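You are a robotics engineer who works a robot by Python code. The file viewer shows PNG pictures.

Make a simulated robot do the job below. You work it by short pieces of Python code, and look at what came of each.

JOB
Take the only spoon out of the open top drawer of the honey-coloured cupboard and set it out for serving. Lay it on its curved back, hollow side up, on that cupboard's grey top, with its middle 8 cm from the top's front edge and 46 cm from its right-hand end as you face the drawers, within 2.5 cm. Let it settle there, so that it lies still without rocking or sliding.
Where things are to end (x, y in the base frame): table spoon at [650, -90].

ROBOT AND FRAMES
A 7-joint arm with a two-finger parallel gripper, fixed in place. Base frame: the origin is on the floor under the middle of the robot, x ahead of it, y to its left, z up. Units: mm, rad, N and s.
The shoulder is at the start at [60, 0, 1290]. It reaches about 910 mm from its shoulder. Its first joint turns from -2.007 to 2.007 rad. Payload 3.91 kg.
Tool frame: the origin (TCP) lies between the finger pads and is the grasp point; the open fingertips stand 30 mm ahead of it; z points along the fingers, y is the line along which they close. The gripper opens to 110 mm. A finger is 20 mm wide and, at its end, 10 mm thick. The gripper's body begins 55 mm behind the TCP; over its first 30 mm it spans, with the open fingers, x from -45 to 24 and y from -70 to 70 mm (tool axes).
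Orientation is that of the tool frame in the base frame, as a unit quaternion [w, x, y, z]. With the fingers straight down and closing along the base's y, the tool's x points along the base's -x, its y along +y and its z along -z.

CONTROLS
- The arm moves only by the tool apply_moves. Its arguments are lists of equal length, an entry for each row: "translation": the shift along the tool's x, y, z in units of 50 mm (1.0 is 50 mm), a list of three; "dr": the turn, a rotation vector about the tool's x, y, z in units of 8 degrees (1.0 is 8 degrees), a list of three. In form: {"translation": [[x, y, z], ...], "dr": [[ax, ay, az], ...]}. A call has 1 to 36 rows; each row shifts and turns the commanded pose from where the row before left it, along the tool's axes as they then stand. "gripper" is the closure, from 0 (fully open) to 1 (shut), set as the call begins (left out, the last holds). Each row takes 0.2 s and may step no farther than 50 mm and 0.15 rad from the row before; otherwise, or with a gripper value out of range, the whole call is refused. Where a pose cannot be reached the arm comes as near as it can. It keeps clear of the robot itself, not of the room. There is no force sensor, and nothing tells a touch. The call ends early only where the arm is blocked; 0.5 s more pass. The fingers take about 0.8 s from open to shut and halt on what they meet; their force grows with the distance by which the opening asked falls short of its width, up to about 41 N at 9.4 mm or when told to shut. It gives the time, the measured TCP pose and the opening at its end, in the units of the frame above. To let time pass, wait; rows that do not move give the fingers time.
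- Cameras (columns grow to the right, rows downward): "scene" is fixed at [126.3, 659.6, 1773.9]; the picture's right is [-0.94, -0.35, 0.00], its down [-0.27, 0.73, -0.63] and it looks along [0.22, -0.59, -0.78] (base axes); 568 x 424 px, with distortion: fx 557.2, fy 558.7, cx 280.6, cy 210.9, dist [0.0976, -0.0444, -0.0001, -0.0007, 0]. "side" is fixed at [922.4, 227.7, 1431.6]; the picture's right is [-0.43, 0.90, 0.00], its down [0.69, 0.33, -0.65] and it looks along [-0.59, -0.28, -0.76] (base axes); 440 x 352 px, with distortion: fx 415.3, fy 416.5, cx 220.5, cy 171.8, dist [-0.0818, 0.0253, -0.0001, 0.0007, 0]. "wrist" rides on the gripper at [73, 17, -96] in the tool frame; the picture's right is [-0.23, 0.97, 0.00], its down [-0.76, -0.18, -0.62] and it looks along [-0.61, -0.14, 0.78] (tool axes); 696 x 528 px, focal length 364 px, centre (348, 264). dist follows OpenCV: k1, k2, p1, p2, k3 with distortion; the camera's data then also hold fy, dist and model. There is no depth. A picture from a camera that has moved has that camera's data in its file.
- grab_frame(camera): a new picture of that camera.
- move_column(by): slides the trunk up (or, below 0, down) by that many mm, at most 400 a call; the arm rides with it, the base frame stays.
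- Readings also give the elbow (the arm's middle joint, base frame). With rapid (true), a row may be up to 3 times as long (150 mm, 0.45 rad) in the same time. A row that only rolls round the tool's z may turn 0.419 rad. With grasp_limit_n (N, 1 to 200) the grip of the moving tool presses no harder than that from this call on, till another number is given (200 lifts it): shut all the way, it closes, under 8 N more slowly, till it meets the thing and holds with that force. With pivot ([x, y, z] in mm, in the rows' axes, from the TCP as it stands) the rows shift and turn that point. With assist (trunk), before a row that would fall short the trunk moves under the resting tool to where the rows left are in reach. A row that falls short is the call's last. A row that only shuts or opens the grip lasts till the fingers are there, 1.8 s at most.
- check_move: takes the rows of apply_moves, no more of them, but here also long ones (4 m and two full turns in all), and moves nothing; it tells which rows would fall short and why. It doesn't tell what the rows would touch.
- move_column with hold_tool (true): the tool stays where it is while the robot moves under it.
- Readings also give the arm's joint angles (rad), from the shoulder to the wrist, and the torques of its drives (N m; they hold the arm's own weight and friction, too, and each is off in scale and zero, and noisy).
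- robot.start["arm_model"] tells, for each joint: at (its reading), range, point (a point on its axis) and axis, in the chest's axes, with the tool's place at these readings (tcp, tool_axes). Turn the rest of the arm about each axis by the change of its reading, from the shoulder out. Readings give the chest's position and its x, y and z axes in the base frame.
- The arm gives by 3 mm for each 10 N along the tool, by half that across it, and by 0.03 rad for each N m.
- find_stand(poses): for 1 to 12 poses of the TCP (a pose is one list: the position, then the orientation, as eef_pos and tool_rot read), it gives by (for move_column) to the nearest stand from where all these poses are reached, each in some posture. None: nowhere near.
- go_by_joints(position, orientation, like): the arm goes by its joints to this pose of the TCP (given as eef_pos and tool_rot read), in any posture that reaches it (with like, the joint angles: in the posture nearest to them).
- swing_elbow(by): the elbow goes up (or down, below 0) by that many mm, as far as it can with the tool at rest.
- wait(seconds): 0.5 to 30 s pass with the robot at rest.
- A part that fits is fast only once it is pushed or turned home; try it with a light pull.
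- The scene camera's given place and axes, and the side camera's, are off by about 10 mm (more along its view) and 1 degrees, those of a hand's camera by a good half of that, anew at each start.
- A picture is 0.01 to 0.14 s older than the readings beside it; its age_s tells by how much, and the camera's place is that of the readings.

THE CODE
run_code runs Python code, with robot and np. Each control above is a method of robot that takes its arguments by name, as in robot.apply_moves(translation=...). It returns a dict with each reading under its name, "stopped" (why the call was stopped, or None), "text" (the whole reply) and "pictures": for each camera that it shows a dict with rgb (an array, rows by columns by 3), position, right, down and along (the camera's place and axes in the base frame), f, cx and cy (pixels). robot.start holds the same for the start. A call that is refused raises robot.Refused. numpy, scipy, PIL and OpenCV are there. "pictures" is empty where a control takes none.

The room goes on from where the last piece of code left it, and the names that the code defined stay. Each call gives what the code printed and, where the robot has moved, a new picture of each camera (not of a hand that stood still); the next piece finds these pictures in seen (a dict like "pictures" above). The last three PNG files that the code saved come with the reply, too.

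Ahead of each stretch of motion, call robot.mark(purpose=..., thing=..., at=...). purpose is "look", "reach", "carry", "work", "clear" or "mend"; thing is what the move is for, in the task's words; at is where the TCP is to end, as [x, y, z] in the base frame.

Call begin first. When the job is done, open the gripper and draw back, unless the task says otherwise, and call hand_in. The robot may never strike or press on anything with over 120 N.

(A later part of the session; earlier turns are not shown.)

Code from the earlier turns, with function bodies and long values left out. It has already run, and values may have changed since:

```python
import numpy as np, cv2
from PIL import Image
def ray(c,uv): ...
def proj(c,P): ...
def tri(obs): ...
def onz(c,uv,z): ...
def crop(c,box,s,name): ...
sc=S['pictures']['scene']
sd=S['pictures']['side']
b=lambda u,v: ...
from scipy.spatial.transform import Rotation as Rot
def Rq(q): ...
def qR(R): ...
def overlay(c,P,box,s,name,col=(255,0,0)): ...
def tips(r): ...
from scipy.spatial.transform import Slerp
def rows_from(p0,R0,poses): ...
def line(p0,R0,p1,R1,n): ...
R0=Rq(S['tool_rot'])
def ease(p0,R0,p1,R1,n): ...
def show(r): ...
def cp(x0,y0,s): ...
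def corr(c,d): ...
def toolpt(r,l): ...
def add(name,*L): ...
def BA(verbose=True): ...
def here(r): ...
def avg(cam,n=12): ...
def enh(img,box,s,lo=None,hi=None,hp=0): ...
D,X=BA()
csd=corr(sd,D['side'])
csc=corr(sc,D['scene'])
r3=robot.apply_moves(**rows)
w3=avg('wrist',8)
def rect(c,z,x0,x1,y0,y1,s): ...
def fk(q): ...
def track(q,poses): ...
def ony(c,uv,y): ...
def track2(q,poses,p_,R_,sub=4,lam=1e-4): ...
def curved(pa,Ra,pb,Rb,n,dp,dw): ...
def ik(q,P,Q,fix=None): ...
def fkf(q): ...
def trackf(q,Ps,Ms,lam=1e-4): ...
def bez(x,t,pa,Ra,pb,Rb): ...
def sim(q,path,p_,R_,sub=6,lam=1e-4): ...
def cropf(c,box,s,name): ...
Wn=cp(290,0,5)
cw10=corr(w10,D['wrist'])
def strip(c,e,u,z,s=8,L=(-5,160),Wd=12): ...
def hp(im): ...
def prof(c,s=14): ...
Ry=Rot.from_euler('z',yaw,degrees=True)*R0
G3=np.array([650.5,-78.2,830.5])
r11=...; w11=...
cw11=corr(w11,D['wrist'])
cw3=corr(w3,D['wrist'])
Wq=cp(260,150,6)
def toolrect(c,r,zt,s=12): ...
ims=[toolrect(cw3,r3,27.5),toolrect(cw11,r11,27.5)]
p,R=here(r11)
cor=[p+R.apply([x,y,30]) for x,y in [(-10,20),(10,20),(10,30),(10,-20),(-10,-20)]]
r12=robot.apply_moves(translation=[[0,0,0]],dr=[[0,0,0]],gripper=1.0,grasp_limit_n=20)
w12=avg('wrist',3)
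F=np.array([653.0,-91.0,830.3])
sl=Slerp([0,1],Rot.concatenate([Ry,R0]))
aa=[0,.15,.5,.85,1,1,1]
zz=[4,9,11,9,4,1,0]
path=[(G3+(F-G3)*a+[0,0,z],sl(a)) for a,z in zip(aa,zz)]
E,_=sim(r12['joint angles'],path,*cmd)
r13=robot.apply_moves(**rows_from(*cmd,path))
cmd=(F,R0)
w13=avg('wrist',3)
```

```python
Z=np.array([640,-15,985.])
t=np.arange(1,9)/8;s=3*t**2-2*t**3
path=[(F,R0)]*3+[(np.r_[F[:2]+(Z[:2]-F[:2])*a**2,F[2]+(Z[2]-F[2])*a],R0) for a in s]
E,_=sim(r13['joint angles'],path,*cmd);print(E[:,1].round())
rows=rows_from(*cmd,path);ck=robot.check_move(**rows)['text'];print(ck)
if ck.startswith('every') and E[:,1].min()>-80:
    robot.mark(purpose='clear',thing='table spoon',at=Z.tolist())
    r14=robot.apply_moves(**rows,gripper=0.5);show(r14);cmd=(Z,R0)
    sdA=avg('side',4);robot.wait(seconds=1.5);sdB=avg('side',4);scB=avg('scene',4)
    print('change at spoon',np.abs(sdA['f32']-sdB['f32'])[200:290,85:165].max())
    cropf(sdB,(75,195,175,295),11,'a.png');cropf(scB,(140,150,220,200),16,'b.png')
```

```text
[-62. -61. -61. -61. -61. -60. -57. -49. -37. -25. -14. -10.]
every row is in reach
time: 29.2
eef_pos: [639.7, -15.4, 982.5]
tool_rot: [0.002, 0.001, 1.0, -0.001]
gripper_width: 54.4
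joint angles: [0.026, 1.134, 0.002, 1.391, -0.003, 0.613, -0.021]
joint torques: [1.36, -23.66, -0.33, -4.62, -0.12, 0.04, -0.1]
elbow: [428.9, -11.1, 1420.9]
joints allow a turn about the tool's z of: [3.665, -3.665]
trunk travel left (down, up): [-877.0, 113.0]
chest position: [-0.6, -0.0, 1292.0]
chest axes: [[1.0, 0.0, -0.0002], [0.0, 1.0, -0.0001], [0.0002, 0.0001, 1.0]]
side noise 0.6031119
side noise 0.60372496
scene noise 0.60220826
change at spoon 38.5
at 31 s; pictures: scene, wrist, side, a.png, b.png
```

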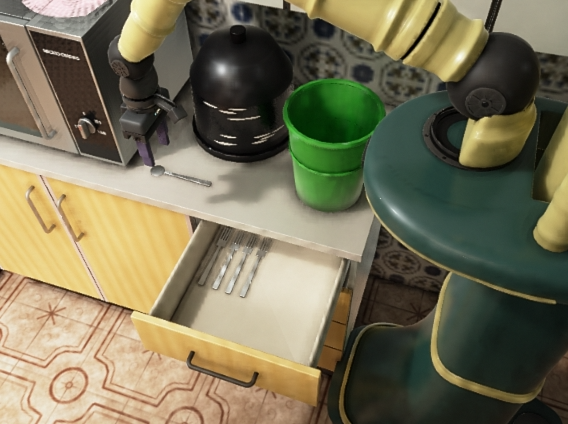

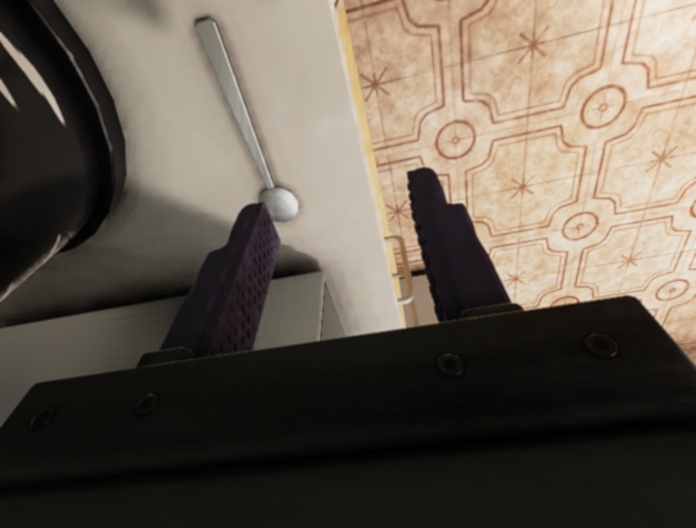

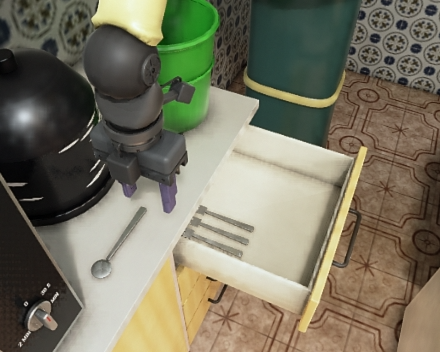

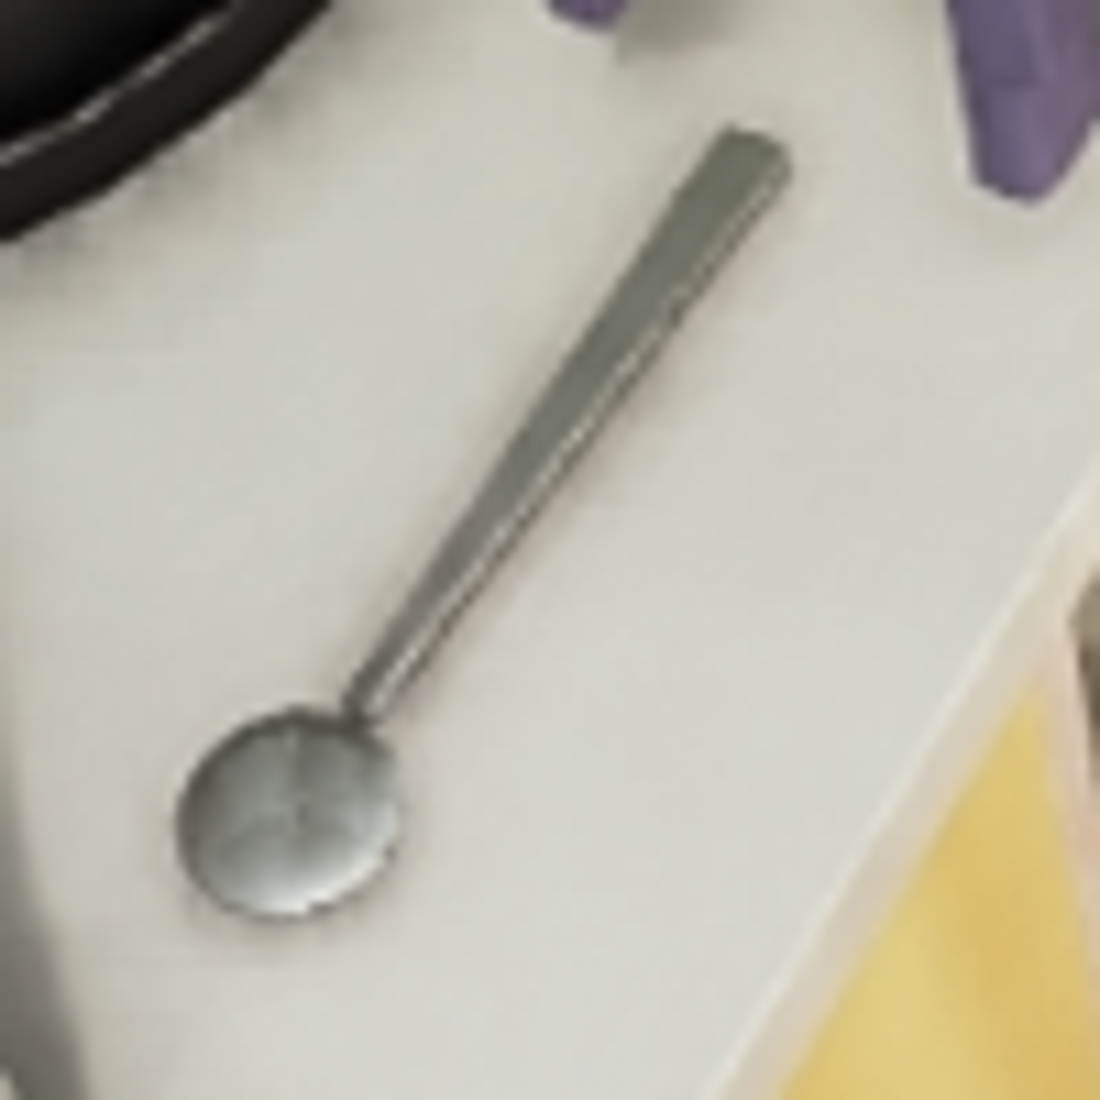

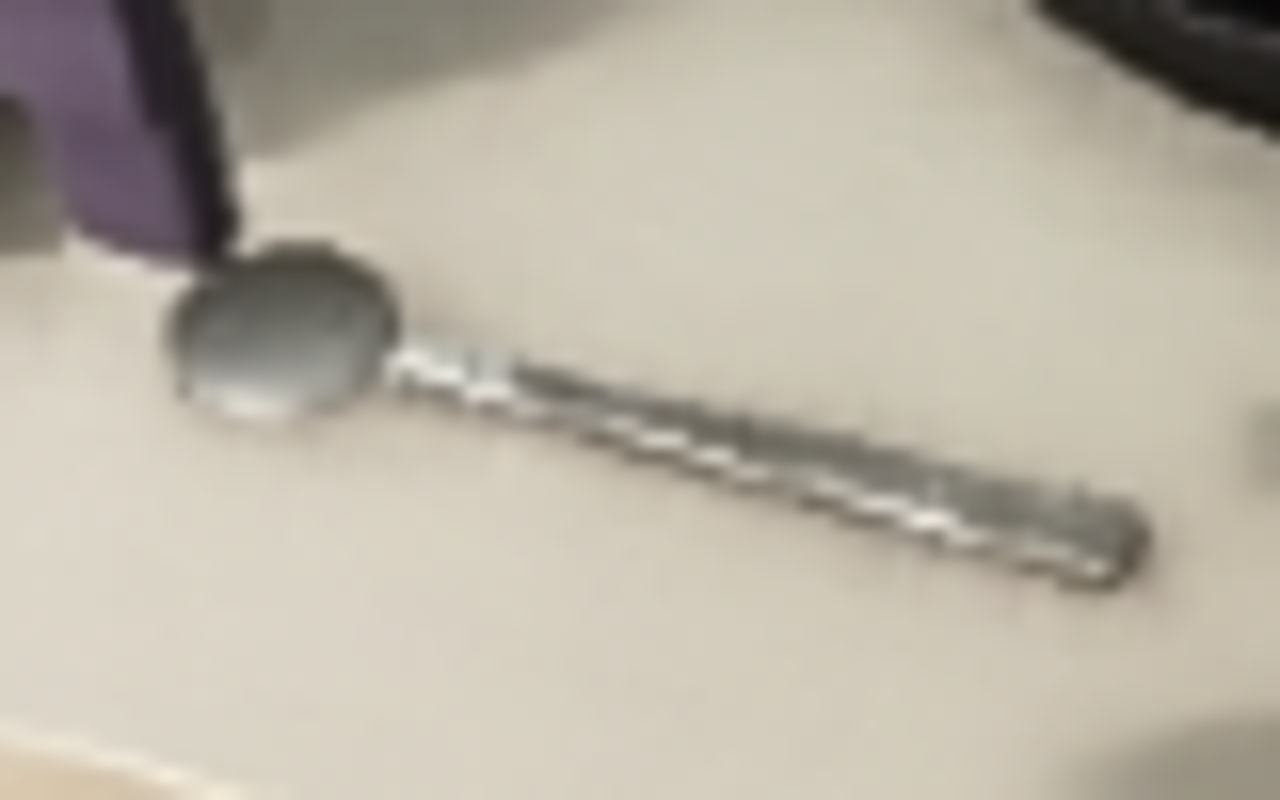

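```python
Bs=cp(75,195,11);As=cp(140,150,16)
Ee=tri([(csd,Bs(763,140)),(csc,As(1130,535))])[0];Bb=tri([(csd,Bs(288,812)),(csc,As(283,330))])[0]
u_=Bb-Ee;u_[2]=0;u_/=np.linalg.norm(u_);mid=(Ee+Bb+17*u_)/2
print('middle',mid.round(1),'from right end',(mid[0]-X['top'][0]).round(1),'from front edge',(-10.5-mid[1]).round(1))
d=np.abs(sdA['f32']-sdB['f32']).max(2);ys,xs_=np.where(d[200:290,85:165]>10);print('changed px',list(zip(xs_+85,ys+200))[:30])
print('max change on spoon',d[205:282,90:148].max())
def dif(a,b_):
    a=a.astype(np.float32);b_=b_.astype(np.float32);b_=b_*np.median(a/(b_+1e-3),axis=(0,1));return np.clip(np.abs(a-b_)*3,0,255).astype(np.uint8)
Image.fromarray(dif(sc['rgb'],scB['f32'])).resize((1136,848)).save('a.png')
Image.fromarray(dif(sd['rgb'],sdB['f32'])).resize((880,704)).save('b.png')
```

```text
middle [650.  -90.1 804.1] from right end 457.0 from front edge 79.6
changed px [(np.int64(161), np.int64(200)), (np.int64(162), np.int64(201)), (np.int64(161), np.int64(202)), (np.int64(162), np.int64(202)), (np.int64(161), np.int64(203)), (np.int64(162), np.int64(203)), (np.int64(161), np.int64(204)), (np.int64(162), np.int64(204)), (np.int64(162), np.int64(205)), (np.int64(163), np.int64(205)), (np.int64(162), np.int64(206)), (np.int64(163), np.int64(206)), (np.int64(162), np.int64(207)), (np.int64(163), np.int64(207)), (np.int64(162), np.int64(208)), (np.int64(163), np.int64(208)), (np.int64(162), np.int64(209)), (np.int64(163), np.int64(209)), (np.int64(162), np.int64(210)), (np.int64(163), np.int64(210)), (np.int64(163), np.int64(211)), (np.int64(125), np.int64(237))]
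max change on spoon 11.25
at 31 s; pictures: a.png, b.png
```

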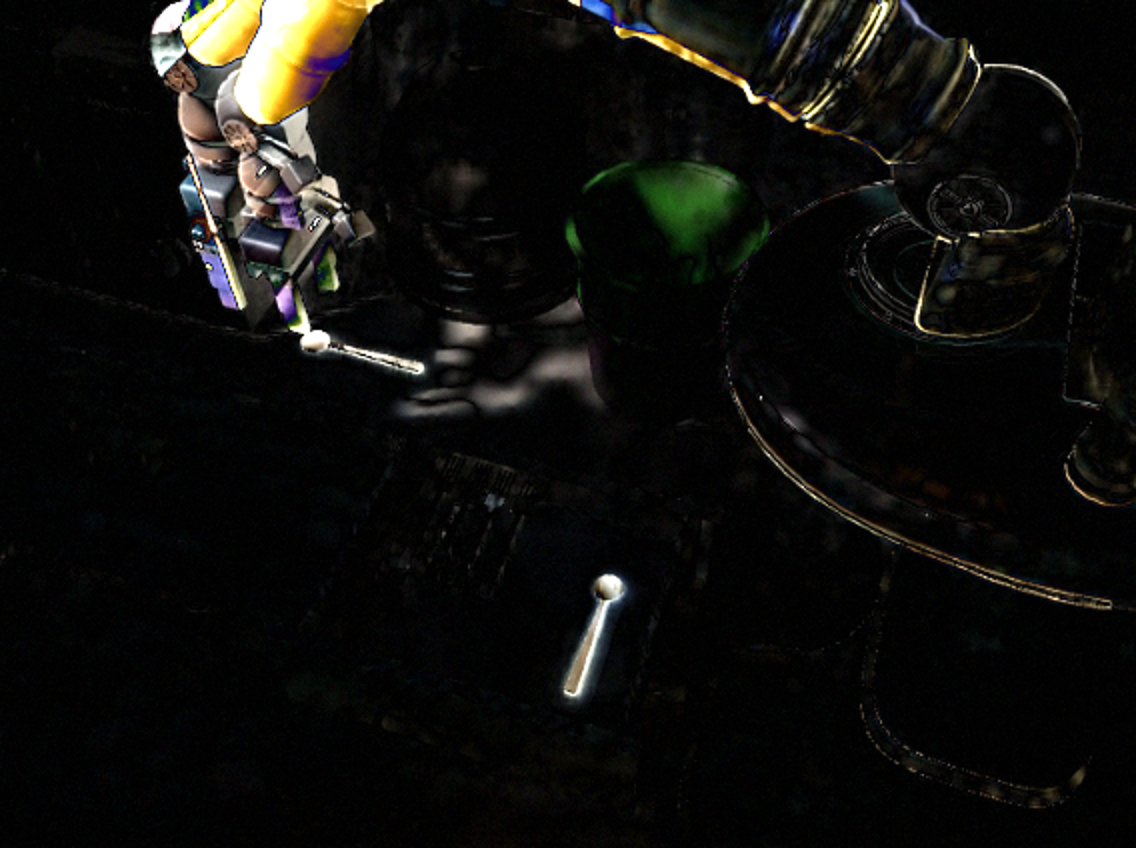

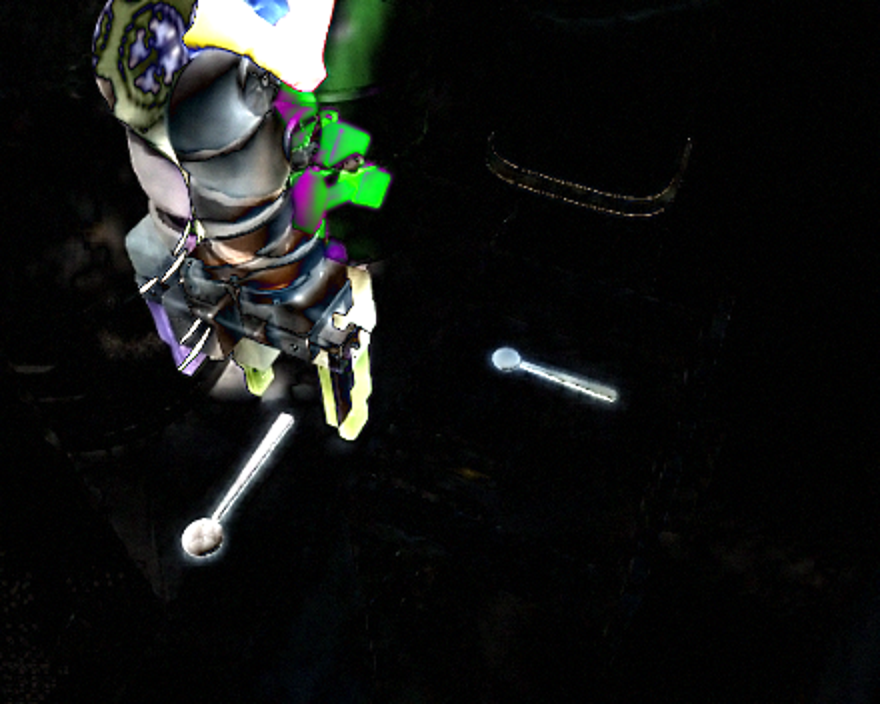

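Request:
hand_in()

```text
Handed in.
```

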